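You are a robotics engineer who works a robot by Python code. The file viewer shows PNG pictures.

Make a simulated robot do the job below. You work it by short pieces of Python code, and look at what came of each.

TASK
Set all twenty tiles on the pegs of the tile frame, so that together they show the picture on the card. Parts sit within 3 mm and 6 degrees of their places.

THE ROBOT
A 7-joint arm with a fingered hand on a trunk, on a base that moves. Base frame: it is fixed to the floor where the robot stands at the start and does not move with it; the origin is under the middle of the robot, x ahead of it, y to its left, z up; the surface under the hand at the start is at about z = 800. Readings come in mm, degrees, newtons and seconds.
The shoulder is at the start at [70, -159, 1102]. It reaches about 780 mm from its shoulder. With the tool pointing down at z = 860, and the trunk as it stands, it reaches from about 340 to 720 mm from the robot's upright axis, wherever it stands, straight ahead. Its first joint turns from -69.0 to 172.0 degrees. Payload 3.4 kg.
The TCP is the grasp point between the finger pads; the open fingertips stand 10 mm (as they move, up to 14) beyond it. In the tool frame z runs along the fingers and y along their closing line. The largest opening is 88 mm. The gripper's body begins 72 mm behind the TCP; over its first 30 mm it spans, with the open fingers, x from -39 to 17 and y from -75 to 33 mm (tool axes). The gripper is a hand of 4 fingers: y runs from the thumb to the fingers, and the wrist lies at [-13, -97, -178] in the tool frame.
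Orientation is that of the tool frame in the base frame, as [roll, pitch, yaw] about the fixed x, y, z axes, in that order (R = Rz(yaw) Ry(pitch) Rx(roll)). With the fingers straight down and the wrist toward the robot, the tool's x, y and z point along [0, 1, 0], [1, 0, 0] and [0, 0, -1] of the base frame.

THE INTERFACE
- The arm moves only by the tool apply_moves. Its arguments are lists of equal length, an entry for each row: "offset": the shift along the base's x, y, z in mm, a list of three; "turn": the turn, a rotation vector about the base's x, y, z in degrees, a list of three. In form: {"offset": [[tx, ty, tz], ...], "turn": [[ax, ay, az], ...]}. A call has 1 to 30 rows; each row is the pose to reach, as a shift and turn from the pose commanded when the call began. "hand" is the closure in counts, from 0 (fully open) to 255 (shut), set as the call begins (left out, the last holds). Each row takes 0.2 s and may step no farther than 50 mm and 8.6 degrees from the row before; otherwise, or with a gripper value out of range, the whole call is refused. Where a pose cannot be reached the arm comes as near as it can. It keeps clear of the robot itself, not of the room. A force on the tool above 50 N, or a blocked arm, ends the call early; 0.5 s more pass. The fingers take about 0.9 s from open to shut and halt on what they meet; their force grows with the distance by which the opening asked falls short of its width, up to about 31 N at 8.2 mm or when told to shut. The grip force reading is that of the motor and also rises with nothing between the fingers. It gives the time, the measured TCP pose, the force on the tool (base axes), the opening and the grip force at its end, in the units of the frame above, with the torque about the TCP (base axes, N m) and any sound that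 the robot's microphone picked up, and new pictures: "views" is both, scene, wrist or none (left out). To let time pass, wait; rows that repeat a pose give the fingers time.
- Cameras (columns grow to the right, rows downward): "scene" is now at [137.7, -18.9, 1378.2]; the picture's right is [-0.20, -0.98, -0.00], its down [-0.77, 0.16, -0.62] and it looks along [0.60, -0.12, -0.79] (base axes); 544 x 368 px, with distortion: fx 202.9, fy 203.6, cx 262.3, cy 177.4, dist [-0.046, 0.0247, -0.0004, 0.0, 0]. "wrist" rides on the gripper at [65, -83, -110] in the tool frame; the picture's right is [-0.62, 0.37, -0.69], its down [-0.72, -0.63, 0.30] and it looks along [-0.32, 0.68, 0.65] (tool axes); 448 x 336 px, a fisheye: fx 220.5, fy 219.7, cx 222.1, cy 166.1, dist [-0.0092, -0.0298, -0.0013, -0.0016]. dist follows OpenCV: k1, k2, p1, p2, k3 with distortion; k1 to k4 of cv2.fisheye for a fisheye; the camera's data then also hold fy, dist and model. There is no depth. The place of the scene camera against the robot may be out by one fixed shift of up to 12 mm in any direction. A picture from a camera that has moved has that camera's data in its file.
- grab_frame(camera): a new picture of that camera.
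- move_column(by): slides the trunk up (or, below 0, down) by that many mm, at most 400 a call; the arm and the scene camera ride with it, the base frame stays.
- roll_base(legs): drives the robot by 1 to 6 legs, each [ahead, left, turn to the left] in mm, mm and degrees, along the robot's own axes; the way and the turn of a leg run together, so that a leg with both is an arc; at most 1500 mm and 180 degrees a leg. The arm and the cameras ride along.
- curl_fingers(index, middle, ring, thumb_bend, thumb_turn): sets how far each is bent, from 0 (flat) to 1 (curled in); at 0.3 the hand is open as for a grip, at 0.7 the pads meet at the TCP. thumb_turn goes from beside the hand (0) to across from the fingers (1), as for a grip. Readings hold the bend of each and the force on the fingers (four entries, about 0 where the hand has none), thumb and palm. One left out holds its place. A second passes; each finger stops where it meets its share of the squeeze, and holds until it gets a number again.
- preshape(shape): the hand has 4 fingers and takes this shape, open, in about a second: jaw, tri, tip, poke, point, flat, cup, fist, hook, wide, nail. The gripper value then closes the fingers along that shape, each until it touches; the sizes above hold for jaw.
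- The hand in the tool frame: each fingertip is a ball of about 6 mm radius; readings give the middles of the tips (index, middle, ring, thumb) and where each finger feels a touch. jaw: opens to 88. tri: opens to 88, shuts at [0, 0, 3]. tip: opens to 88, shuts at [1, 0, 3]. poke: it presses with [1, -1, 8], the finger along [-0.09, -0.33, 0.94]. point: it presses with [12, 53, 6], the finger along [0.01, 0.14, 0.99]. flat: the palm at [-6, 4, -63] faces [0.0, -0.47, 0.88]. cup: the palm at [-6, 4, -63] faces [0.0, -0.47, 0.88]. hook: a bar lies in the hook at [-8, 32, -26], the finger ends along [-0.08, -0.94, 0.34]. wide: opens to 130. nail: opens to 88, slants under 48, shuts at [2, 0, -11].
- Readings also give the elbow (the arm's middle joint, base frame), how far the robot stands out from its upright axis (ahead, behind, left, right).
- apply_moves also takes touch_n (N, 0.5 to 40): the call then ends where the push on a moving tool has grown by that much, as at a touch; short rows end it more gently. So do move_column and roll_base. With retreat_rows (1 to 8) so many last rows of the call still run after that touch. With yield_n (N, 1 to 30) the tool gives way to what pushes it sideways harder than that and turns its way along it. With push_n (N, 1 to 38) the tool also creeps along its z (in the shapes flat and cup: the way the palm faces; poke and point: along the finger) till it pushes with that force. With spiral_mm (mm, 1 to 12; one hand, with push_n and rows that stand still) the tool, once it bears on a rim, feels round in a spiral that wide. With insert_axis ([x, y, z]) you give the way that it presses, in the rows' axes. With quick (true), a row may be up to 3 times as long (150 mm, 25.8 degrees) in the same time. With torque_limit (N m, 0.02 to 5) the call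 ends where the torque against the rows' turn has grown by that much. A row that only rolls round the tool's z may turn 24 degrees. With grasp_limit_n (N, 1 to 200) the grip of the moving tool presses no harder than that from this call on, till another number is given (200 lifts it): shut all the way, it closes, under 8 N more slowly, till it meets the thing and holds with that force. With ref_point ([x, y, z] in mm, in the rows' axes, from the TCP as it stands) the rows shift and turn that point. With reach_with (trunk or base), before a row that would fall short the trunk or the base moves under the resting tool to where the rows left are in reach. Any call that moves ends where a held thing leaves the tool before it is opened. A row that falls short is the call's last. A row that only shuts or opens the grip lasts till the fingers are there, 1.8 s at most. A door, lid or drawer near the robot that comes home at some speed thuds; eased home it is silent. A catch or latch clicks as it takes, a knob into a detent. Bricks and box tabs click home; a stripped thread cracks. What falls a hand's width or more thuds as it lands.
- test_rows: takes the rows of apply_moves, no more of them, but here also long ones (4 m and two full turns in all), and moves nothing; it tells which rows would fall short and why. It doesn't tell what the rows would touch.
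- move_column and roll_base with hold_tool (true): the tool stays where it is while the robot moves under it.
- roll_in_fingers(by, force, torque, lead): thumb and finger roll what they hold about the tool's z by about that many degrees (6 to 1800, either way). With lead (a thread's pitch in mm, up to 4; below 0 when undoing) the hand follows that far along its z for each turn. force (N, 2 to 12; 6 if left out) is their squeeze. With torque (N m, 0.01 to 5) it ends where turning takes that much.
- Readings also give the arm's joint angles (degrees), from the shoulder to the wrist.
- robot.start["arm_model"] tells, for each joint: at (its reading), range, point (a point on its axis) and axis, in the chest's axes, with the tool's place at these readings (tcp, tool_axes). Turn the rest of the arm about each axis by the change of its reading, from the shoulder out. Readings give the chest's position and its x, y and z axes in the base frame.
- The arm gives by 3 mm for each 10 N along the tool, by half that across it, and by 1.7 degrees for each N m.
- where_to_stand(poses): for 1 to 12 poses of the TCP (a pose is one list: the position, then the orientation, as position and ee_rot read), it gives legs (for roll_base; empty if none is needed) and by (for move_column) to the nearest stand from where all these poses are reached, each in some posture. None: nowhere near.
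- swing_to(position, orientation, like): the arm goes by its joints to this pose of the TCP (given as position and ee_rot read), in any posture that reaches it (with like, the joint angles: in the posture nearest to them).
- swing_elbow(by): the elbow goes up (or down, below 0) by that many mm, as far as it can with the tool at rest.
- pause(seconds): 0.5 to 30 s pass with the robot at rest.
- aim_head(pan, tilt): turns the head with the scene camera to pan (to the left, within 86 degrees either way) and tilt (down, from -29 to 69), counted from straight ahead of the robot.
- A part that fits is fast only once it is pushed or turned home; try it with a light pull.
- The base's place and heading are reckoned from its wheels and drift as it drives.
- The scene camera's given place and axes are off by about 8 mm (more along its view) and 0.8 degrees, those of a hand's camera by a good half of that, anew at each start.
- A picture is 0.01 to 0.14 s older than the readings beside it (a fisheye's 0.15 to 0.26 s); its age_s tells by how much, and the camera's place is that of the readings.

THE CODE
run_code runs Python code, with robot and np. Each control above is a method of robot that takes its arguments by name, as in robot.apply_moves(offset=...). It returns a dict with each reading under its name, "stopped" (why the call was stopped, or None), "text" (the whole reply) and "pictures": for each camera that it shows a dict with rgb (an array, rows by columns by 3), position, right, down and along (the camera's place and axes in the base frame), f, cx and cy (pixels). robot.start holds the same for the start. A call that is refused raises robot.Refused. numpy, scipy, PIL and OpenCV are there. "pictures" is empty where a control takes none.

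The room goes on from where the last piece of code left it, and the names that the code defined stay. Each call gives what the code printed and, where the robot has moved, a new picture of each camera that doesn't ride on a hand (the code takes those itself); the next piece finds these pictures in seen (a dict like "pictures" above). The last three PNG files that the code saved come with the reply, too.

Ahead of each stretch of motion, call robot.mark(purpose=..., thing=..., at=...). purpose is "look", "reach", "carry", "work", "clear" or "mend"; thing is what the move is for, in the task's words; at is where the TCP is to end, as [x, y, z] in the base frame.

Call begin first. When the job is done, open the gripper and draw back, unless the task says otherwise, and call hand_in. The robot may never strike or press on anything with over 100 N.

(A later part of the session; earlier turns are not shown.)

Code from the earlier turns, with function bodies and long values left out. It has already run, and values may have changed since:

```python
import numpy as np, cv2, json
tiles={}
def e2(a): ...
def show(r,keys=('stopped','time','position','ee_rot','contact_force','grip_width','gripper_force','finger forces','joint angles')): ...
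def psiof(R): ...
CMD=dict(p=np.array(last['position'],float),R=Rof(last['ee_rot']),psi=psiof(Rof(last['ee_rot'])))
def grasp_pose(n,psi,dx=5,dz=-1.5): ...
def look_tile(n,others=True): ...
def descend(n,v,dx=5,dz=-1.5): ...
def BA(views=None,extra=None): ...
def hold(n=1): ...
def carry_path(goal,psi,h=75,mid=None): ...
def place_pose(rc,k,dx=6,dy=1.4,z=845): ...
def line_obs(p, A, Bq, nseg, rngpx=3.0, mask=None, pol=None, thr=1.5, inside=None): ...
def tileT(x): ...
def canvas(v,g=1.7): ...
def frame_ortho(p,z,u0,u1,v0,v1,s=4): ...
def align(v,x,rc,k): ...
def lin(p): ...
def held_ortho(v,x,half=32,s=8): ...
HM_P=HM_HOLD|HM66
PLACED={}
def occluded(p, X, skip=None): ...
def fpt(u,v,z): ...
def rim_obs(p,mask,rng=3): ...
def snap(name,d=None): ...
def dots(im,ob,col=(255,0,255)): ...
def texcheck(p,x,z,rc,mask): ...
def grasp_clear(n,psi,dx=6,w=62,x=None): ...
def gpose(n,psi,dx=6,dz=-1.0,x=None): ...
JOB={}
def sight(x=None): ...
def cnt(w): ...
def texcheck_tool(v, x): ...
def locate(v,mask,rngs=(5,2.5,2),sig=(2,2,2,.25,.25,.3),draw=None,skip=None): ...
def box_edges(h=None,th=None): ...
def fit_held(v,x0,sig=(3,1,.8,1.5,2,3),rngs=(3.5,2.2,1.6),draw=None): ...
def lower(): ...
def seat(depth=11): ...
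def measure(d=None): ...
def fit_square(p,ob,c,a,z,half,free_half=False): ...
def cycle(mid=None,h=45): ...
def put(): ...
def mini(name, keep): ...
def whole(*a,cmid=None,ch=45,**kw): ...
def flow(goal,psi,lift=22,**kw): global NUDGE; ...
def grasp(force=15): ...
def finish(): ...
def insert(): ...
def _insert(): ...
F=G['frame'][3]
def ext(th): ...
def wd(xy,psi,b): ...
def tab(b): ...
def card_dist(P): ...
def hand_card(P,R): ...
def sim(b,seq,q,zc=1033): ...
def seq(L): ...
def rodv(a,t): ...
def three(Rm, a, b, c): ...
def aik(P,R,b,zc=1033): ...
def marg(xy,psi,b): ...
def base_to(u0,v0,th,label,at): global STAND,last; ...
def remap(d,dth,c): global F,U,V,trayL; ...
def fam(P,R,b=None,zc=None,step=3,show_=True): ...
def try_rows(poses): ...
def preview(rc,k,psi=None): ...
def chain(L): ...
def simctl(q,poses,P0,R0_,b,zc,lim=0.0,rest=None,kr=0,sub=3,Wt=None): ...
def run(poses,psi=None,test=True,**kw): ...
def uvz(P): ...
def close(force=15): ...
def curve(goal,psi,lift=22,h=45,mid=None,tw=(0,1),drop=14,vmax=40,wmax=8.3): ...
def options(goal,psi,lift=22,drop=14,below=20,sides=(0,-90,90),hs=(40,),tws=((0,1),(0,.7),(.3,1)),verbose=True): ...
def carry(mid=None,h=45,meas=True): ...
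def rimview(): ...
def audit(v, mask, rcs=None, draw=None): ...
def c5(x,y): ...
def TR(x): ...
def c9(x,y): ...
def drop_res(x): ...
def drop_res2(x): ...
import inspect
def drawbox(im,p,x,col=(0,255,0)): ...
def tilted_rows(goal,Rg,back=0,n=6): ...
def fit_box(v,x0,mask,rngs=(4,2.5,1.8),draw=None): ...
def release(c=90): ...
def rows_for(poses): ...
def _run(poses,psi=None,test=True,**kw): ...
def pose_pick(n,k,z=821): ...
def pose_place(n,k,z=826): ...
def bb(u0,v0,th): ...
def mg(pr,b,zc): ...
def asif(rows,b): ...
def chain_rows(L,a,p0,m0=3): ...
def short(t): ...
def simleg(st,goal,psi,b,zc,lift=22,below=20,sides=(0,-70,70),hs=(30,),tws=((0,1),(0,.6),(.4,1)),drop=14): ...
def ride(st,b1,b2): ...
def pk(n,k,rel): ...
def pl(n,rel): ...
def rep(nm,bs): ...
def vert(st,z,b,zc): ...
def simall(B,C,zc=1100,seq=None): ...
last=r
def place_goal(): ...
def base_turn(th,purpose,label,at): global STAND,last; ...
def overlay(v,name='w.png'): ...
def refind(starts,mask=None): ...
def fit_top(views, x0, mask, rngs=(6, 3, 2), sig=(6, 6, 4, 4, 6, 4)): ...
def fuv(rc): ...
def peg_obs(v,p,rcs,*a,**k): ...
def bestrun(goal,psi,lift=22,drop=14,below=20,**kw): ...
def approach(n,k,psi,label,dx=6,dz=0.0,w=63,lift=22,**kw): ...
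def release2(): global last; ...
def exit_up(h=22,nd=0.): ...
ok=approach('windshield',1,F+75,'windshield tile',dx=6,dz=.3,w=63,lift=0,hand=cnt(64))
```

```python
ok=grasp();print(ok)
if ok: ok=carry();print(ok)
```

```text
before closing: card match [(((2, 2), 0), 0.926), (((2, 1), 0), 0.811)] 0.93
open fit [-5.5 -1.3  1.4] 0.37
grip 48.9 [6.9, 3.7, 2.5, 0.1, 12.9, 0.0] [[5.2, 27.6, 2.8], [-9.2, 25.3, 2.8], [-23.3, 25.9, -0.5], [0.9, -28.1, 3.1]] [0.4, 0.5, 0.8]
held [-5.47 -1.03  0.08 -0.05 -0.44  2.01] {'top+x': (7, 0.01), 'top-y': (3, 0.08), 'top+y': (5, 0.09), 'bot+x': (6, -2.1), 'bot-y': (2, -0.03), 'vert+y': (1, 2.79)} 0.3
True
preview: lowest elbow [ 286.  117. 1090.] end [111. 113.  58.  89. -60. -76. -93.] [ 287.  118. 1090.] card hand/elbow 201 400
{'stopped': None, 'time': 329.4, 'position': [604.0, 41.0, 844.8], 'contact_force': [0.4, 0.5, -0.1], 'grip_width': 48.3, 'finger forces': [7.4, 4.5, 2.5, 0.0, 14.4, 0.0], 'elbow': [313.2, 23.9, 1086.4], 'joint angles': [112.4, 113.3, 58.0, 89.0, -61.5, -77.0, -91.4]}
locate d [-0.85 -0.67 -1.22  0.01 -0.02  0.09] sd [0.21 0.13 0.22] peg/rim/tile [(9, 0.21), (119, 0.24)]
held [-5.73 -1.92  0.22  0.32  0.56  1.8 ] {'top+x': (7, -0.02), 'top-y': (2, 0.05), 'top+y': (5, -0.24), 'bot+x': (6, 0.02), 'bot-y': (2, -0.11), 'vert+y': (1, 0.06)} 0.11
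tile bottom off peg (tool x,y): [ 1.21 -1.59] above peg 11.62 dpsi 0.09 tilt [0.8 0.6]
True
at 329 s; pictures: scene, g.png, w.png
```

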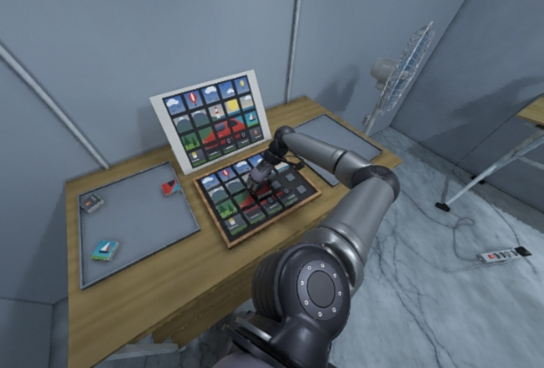

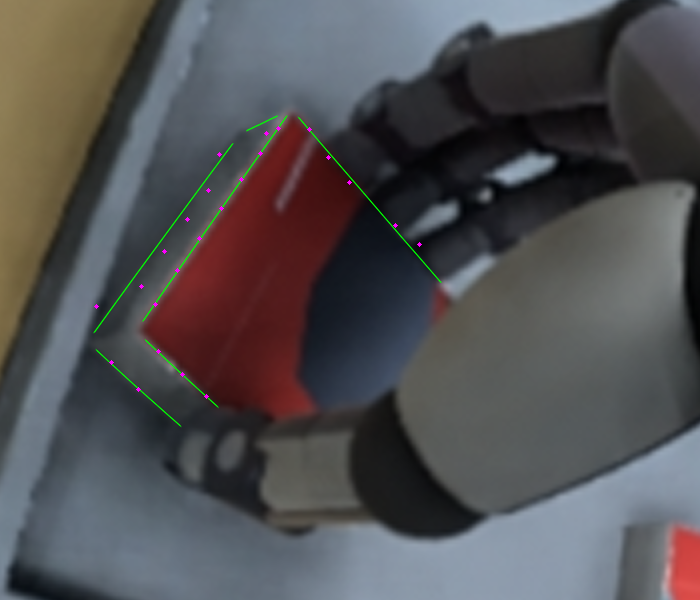

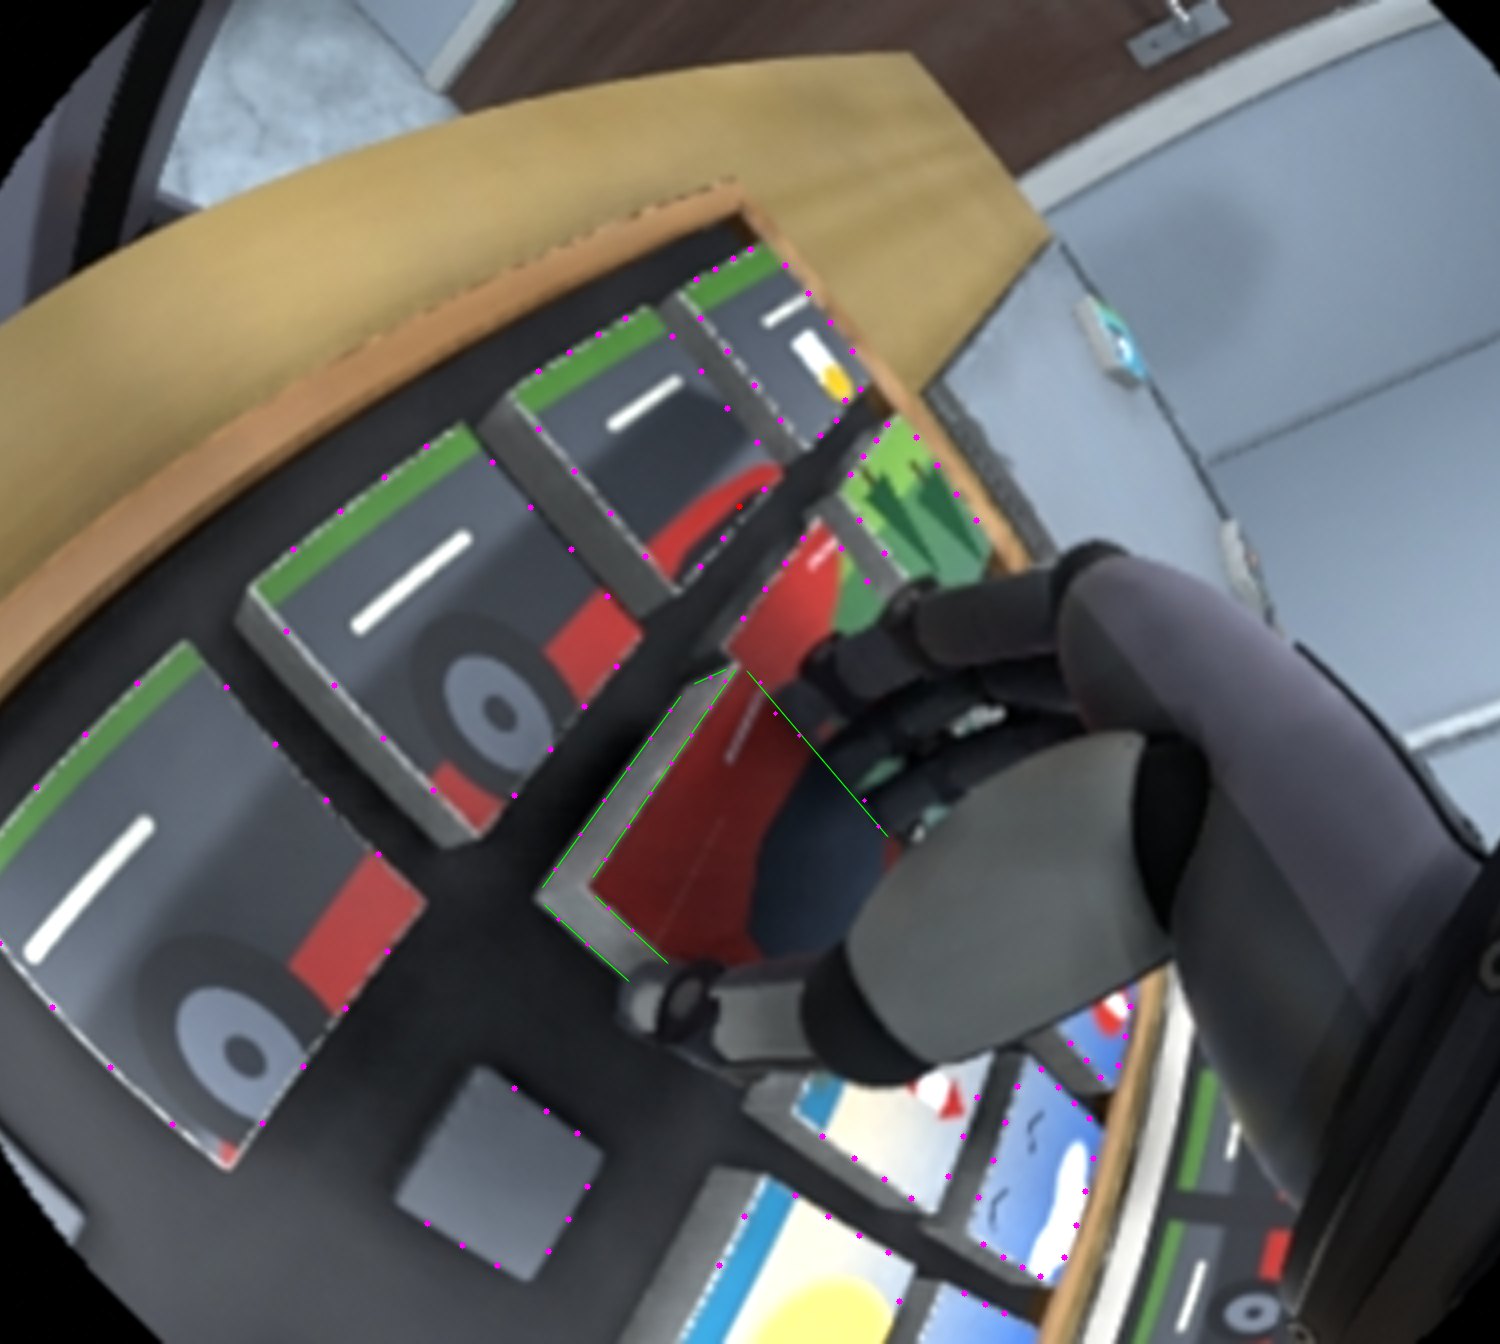

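```python
def safe_to_exit():
    f=last['finger forces'];T=last.get('touch') or [None]*4;tips=last['fingertips']
    inner=[f[i if i<3 else 4]>.6 and T[i] is not None and abs(T[i][1])<abs(tips[i][1]) for i in range(4)]
    return f[4]<.6 and max(f[:3])<5 and not any(inner[i] and f[i]>1.5 for i in range(3))
ok=insert();print(ok)
if ok:
    release2()
    if safe_to_exit(): print(exit_up())
```

```text
seat stopped in row 10 [0.0, -2.2, 0.2] [603.8, 42.9, 830.0] aim [605.2  42.8 834.3] None
locate d [ 0.43 -0.1  -1.79  0.09  0.07  0.08] sd [0.2  0.11 0.2 ] peg/rim/tile [(9, 0.14), (113, 0.23)]
held [-5.59 -2.22  0.46  0.47 -0.25  2.35] {'top+x': (7, 0.01), 'top-y': (2, -0.0), 'top+y': (5, -0.25), 'bot+x': (6, 0.05), 'bot-y': (2, 0.04), 'vert+y': (1, 1.48)} 0.18
tile bottom off peg (tool x,y): [-0.86  0.12] above peg -4.55 dpsi -0.2 tilt [ 0.9 -0.2]
True
release: neighbour fingers/thumb True False y -1.7 bends 0.464 0.42 [0.47, 0.47, 0.47, 0.4, 1.0] [0.2, 5.7, 0.0, 0.0, 0.0, 0.1] [-1.4, -5.2, 3.3] [[5.2, 31.1, 4.7], [-9.4, 32.0, 2.4], [-24.3, 31.2, 1.4], [-3.7, -37.9, 2.7]] [None, [-8.7, 39.9, 1.7], None, None]
at 333 s; pictures: scene, w.png
```

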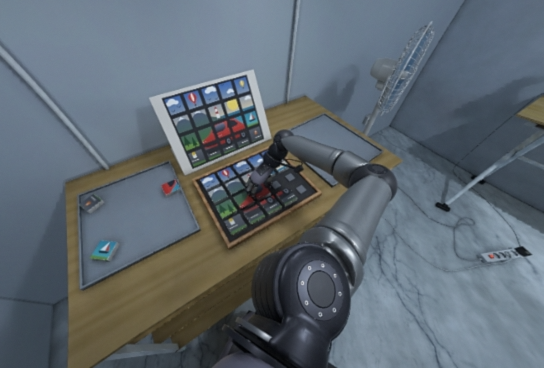

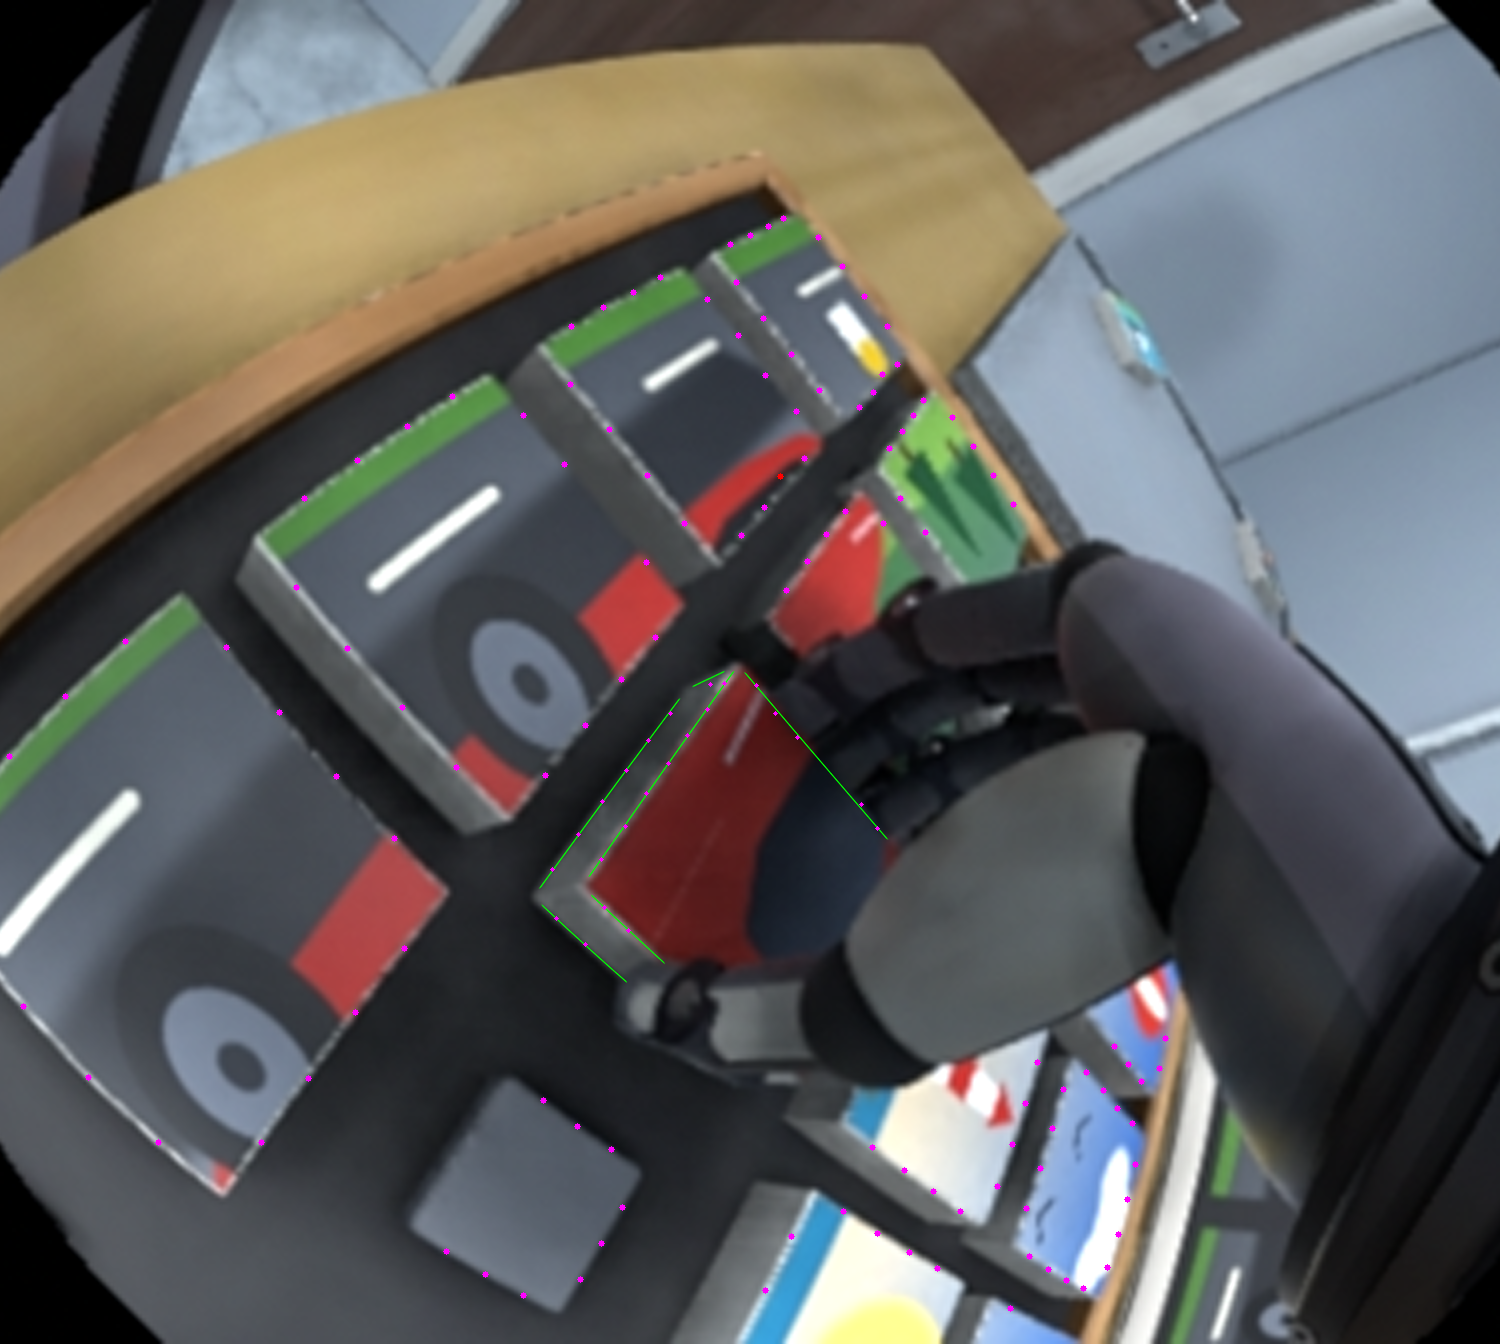

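```python
print(exit_up(nd=-1.1))
```

```text
{'stopped': None, 'time': 334.5, 'position': [604.6, 42.8, 851.2], 'contact_force': [-0.6, 0.0, 0.0], 'grip_width': 54.8, 'finger forces': [0.1, 0.1, 0.1, 0.0, 0.0, 0.1]}
locate d [ 0.4   0.57 -1.44 -0.07 -0.08  0.12] sd [0.2  0.14 0.23] peg/rim/tile [(9, 0.27), (129, 0.27)]
{(3, 1): (-0.1, -0.4, 0.5, 0.18), (3, 3): (0.2, 0.5, -0.2, 0.29), (1, 3): (0.5, -0.5, -0.1, 0.06), (3, 0): (0.4, -0.3, 0.4, 0.34), (2, 1): (0.1, 0.1, -0.2, 0.25), (2, 0): (-0.7, 0.2, 2.1, 0.19), (0, 2): (0.7, -0.1, 0.5, 0.17), (3, 2): (0.5, 0.1, 0.6, 0.3), (2, 2): (-0.0, -0.3, 0.3, 0.24)}
True
at 335 s; pictures: scene, w.png
```

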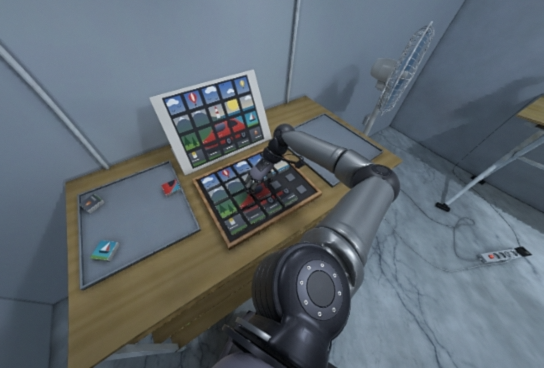

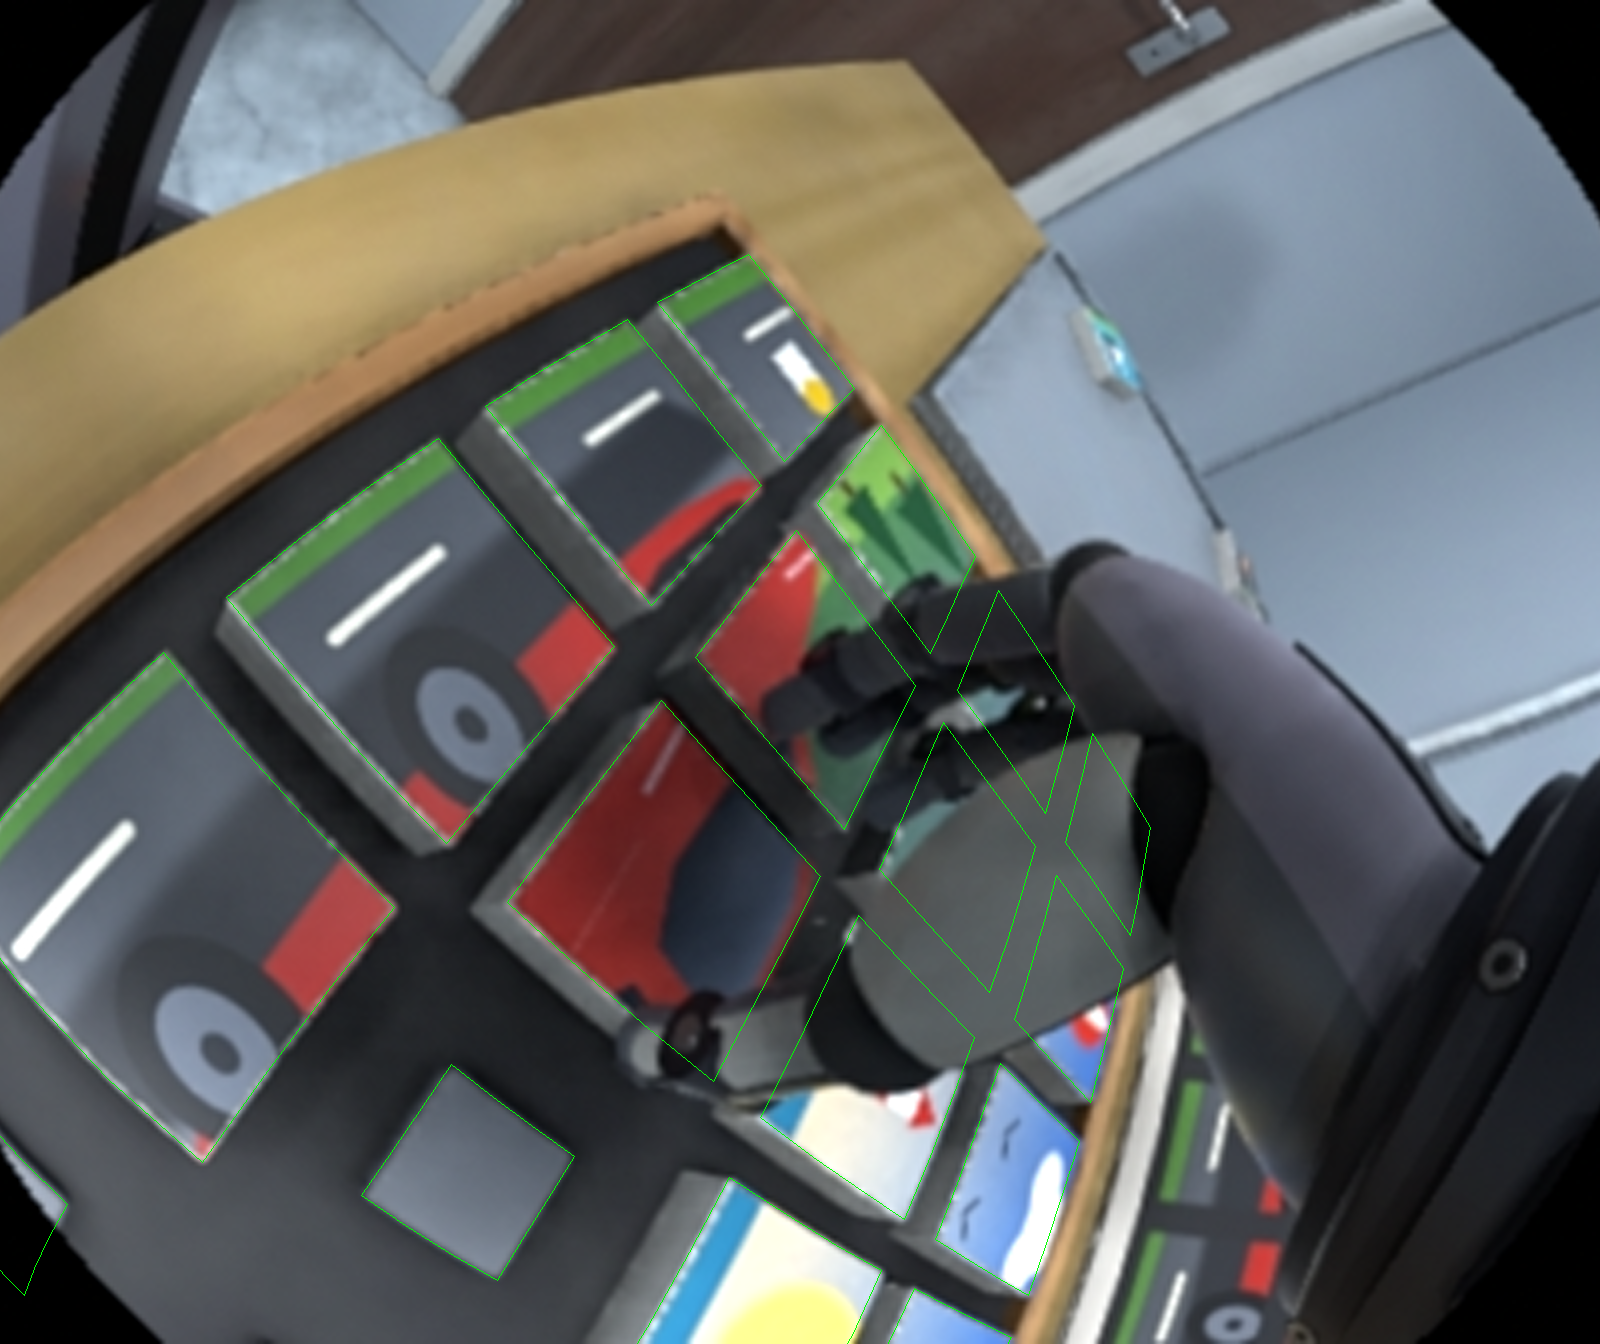

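```python
ok=approach('rear',1,F+1,'car rear tile',dx=7,dz=.6,w=63,lift=0,hand=cnt(64));print(ok)
if 'x' in JOB: rimview()
```

```text
clearance ((204.7, 'boat'), array([35.7, 21.7,  7.8, 28.3]))
preview: lowest elbow [ 279.  116. 1087.] end [  96.   57.   62.   84. -123.  -51.   74.] [ 482.  282. 1140.] card hand/elbow 47 361
{'stopped': None, 'time': 338.5, 'position': [882.2, 242.7, 853.7], 'contact_force': [0.0, -0.2, -0.9], 'elbow': [550.3, 124.0, 1144.2], 'joint angles': [97.7, 55.8, 60.0, 83.1, -120.4, -49.9, 73.1]}
rear was [ 878.1  236.4 -106.6] now [ 878.   234.2 -107. ] rms 0.14 [1 6 6 2] card match [(((2, 3), 0), 0.966), (((2, 2), 0), 0.805)]
True
((206.6, 'boat'), array([33.4, 19.4,  5.4, 26.5]))
at 339 s; pictures: scene, w.png, a.png
```

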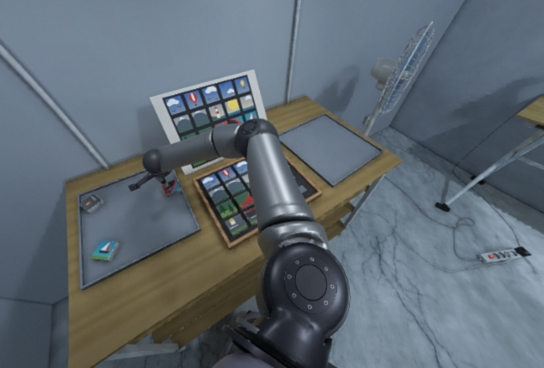

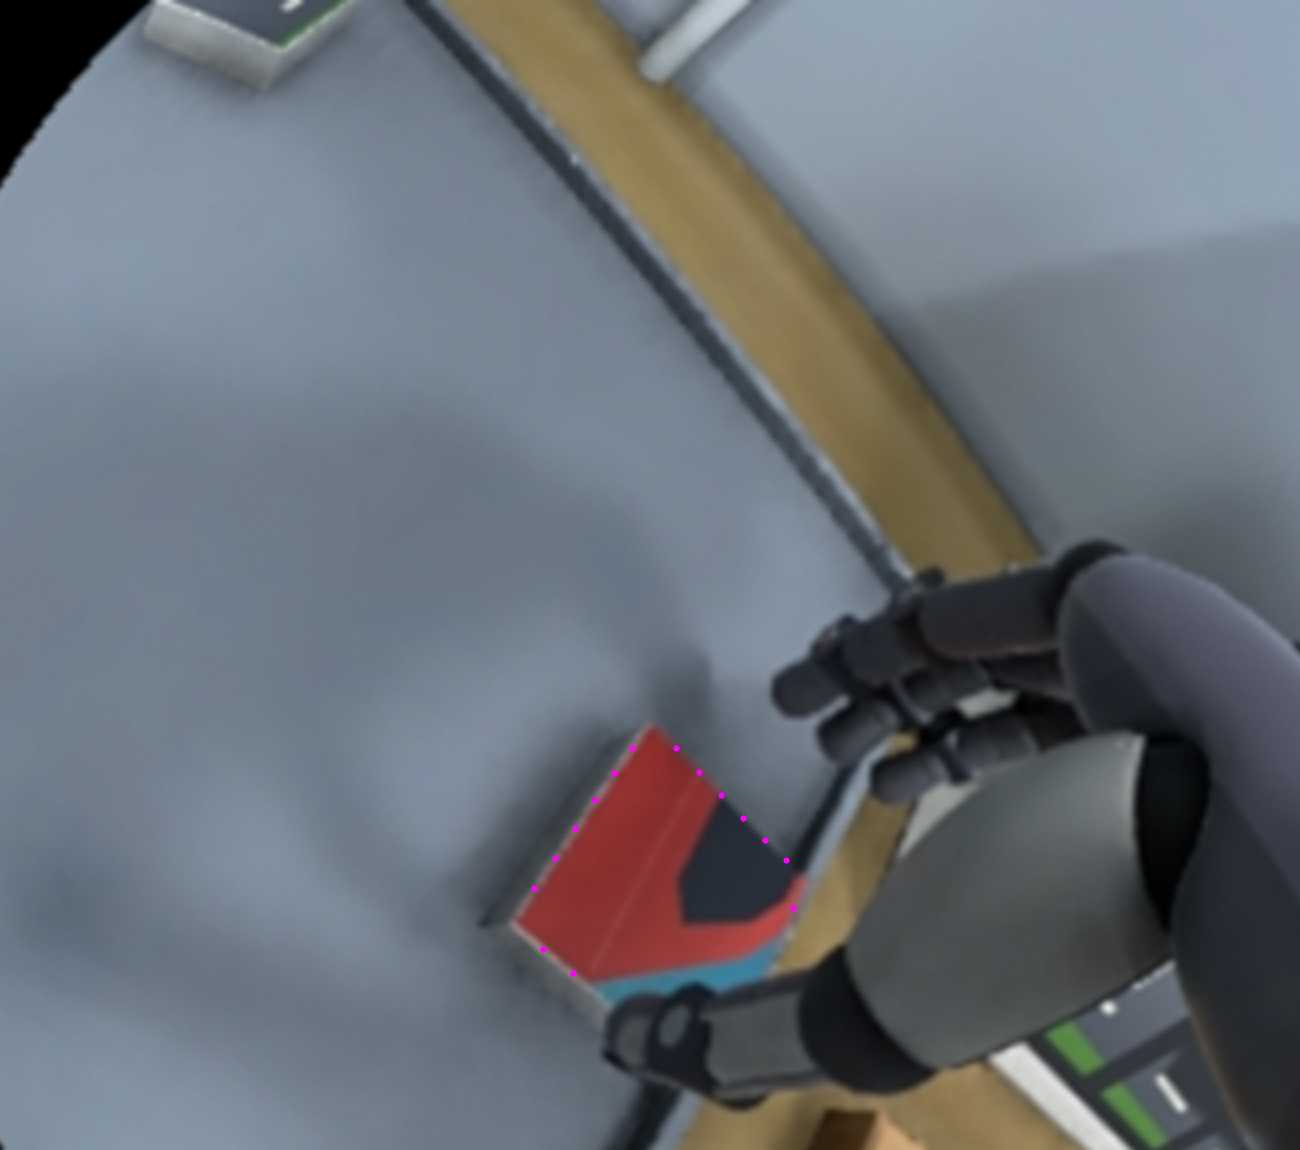

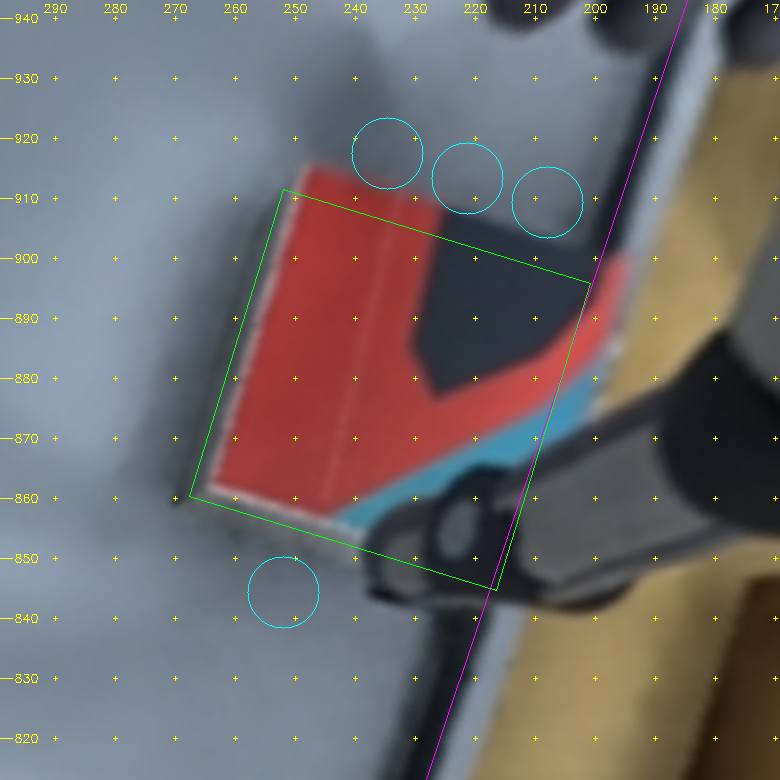

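```python
ok=grasp();print(ok)
if ok: ok=carry();print(ok)
```

```text
before closing: card match [(((2, 3), 0), 0.951), (((2, 2), 0), 0.814)] 0.95
open fit [-5.1 -1.4  0.7] 0.26
grip 50.3 [2.3, 0.9, 1.0, 0.0, 4.1, 0.0] [[5.4, 25.5, 4.5], [-8.6, 23.7, 4.5], [-23.0, 23.9, 0.2], [0.0, -30.5, 1.6]] [0.1, -0.7, 0.4]
held [-5.42 -4.35  1.13 -0.62  0.41  0.8 ] {'top+x': (7, -0.1), 'top-y': (2, -0.19), 'top+y': (7, 0.03), 'bot+x': (6, 0.2), 'bot-y': (1, 0.33), 'vert+y': (1, 1.12)} 0.25
True
preview: lowest elbow [ 277.  117. 1076.] end [ 115.  114.   59.   76.  -61.  -86. -100.] [ 286.  119. 1077.] card hand/elbow 35 356
{'stopped': None, 'time': 346.2, 'position': [585.8, -19.0, 846.4], 'contact_force': [0.3, 0.6, 0.3], 'grip_width': 46.7, 'finger forces': [8.1, 4.3, 2.1, 0.0, 14.7, 0.0], 'elbow': [315.7, 25.2, 1078.4], 'joint angles': [116.4, 113.6, 58.1, 76.0, -61.9, -85.2, -100.1]}
locate d [-1.1  -1.07 -1.15 -0.    0.12 -0.04] sd [0.11 0.09 0.18] peg/rim/tile [(21, 0.28), (137, 0.28)]
held [-6.43 -3.43  0.54  0.17  2.05  0.47] {'top+x': (7, -0.09), 'top-y': (2, 0.16), 'top+y': (5, -0.07), 'bot+x': (6, 0.11), 'bot-y': (2, -0.16), 'vert+y': (1, -0.01)} 0.17
tile bottom off peg (tool x,y): [-0.83  1.59] above peg 13.26 dpsi -0.07 tilt [0.6 2. ]
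True
at 346 s; pictures: scene, g.png, w.png
```

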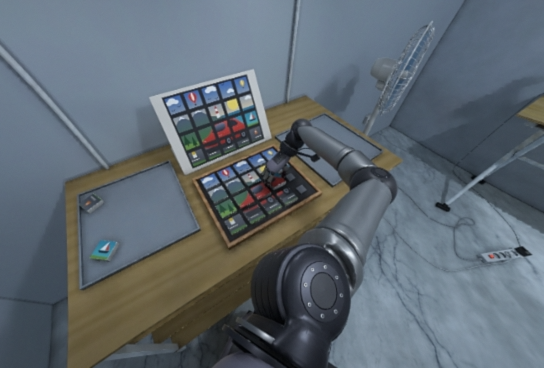

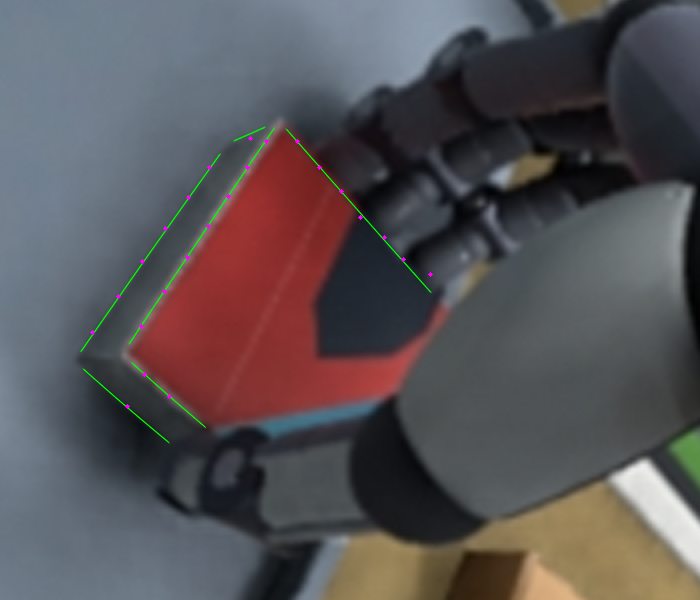

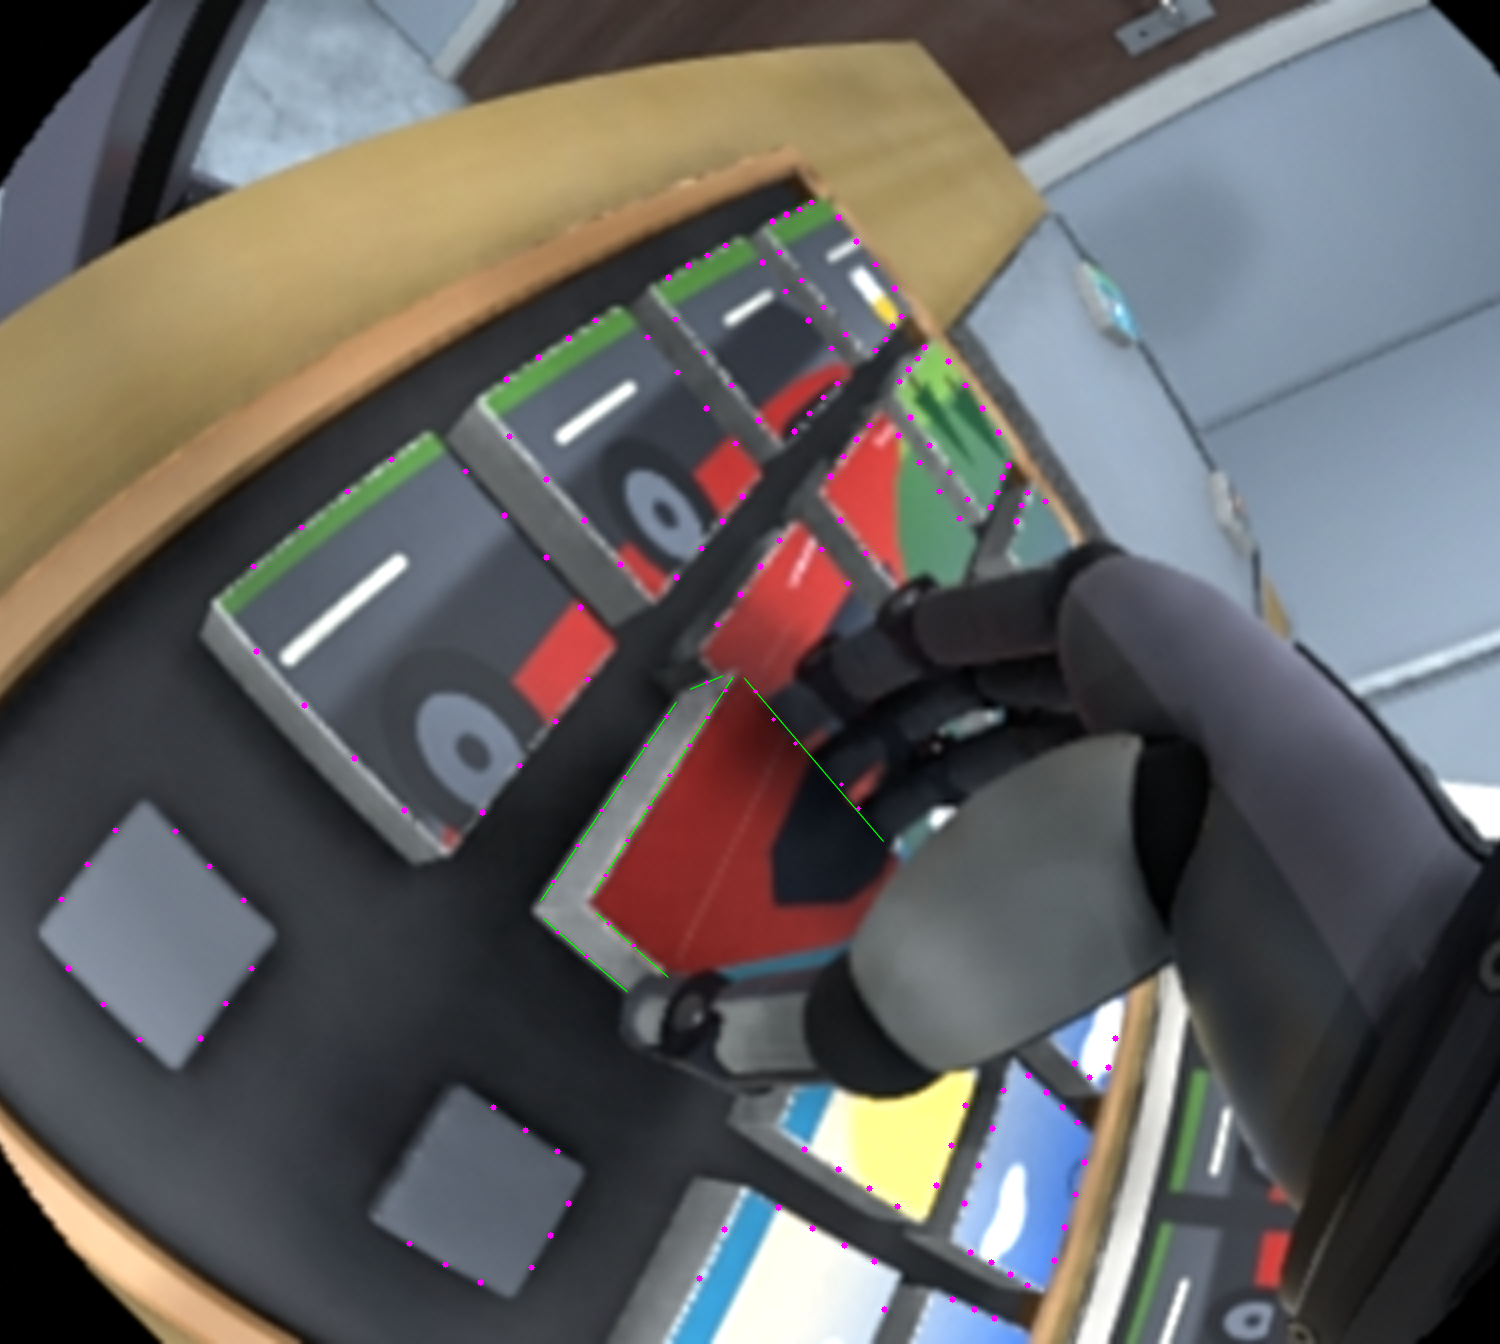

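```python
exec(inspect.getsource(release2).replace('bf+.005*nf','bf+.012*nf'))
ok=insert();print(ok)
if ok:
    release2()
    if safe_to_exit(): print(exit_up(nd=-.8 if last['finger forces'][1]>2.5 else 0))
```

```text
seat stopped in row 10 [0.1, -2.3, 1.0] [584.5, -20.9, 829.6] aim [582.3 -21.  833.7] None
locate d [-0.31 -0.11 -1.6   0.03  0.13  0.03] sd [0.1  0.08 0.15] peg/rim/tile [(21, 0.37), (138, 0.26)]
held [-5.94 -3.67  0.91  0.27  1.32  2.1 ] {'top+x': (7, -0.03), 'top-y': (2, -0.06), 'top+y': (4, -0.25), 'bot+x': (6, 0.02), 'bot-y': (2, 0.13), 'vert+y': (1, -0.01)} 0.06
tile bottom off peg (tool x,y): [-0.17 -0.44] above peg -4.81 dpsi 0.38 tilt [0.6 1.1]
True
release: neighbour fingers/thumb True False y -3.2 bends 0.476 0.408 [0.47, 0.48, 0.47, 0.39, 1.0] [0.1, 6.3, 0.1, 0.0, 0.1, 0.0] [-1.6, -4.2, 3.9] [[5.9, 30.8, 2.7], [-9.5, 30.1, 4.2], [-22.9, 32.0, -1.4], [-3.9, -41.7, 1.8]] [None, [-9.0, 37.5, 3.5], None, None]
at 350 s; pictures: scene, w.png
```

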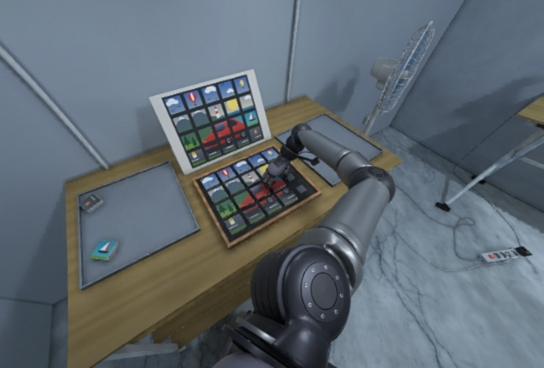

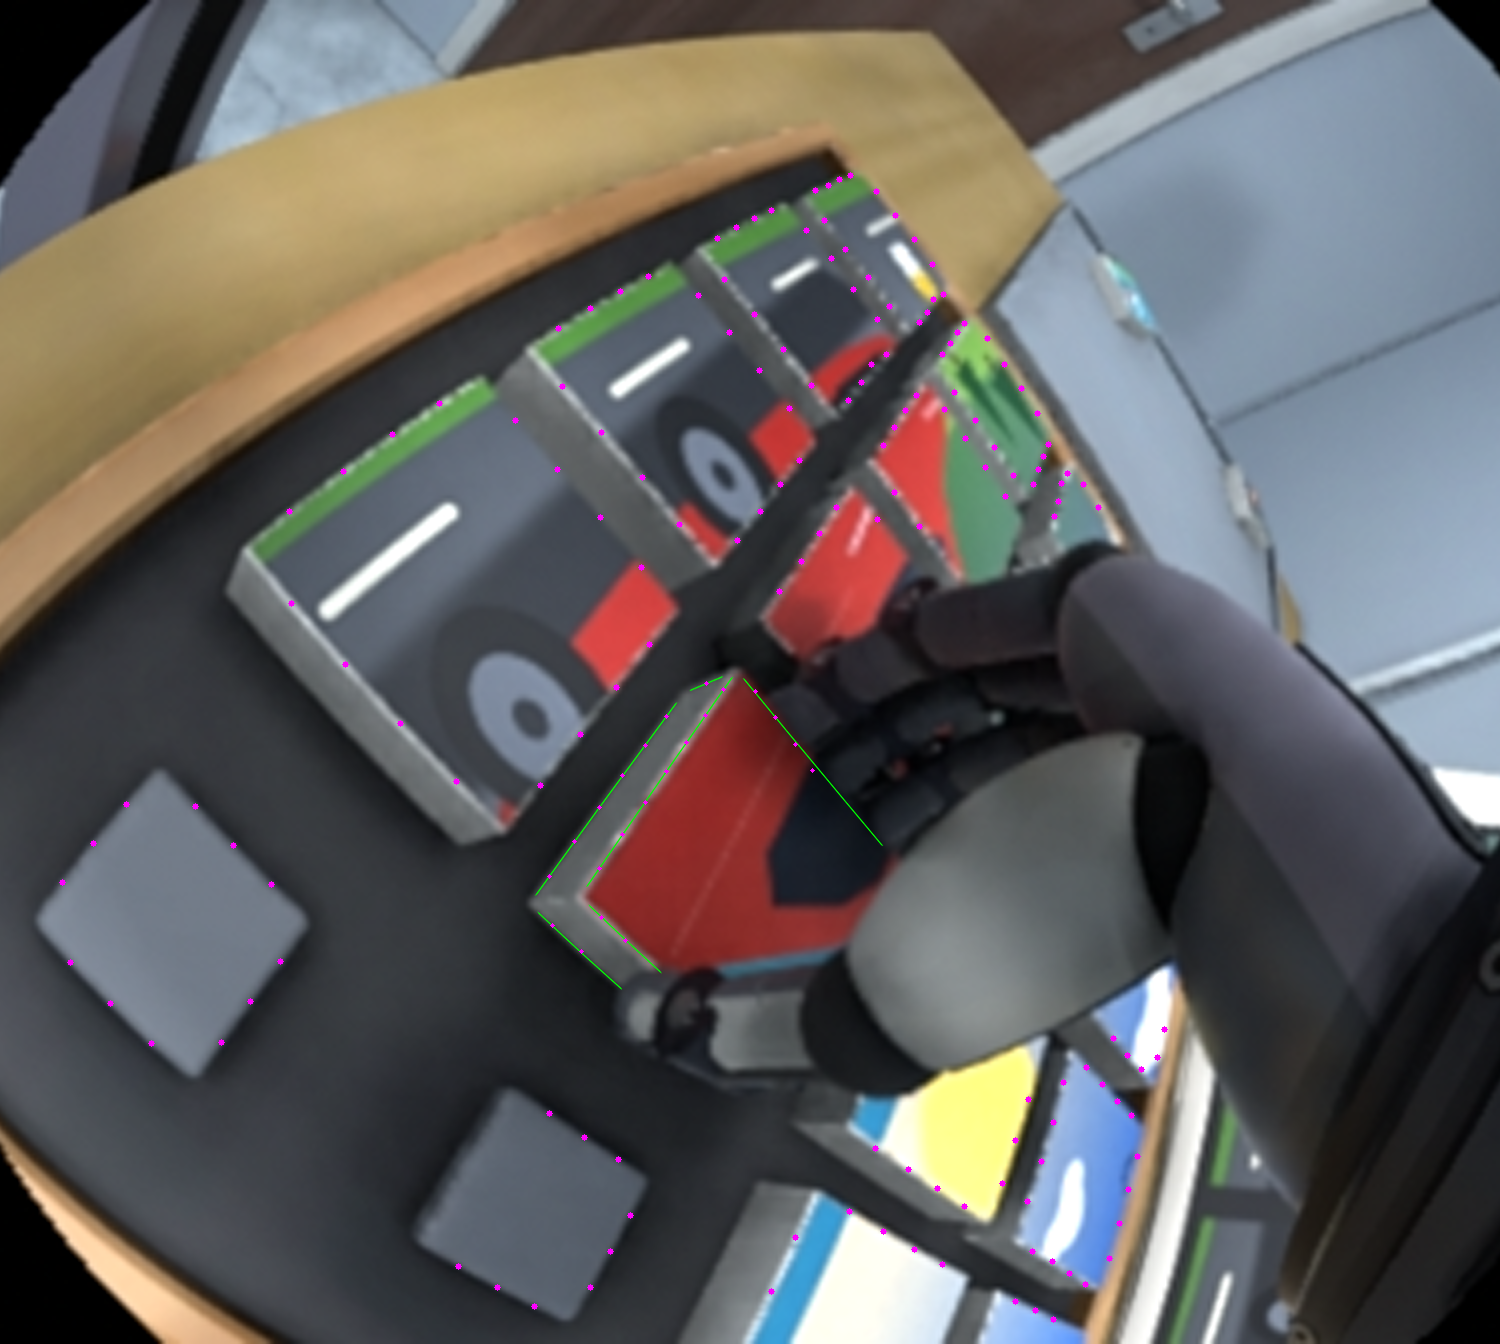

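```python
print(exit_up(nd=-1.2))
```

```text
{'stopped': None, 'time': 351.5, 'position': [583.1, -21.7, 848.9], 'contact_force': [-0.1, 0.5, 0.1], 'grip_width': 56.9, 'finger forces': [0.1, 0.0, 0.0, 0.1, 0.0, 0.0]}
locate d [ 0.21  0.14 -0.65 -0.15  0.13 -0.06] sd [0.11 0.09 0.18] peg/rim/tile [(21, 0.42), (143, 0.25)]
{(3, 1): (-0.7, -0.2, -0.1, 0.34), (3, 3): (-0.2, 0.8, -0.1, 0.41), (0, 3): (0.2, -0.8, -0.5, 0.19), (3, 0): (0.1, -0.8, 0.7, 0.23), (2, 1): (-0.2, 0.4, 0.6, 0.11), (2, 0): (-0.6, -1.0, -0.5, 0.2), (3, 2): (0.1, 0.3, 0.4, 0.29), (1, 4): (-0.2, -0.3, -0.2, 0.08), (2, 2): (-0.5, 0.7, 0.4, 0.06), (2, 3): (0.7, 0.3, 0.7, 0.29)}
True
at 352 s; pictures: scene, w.png
```

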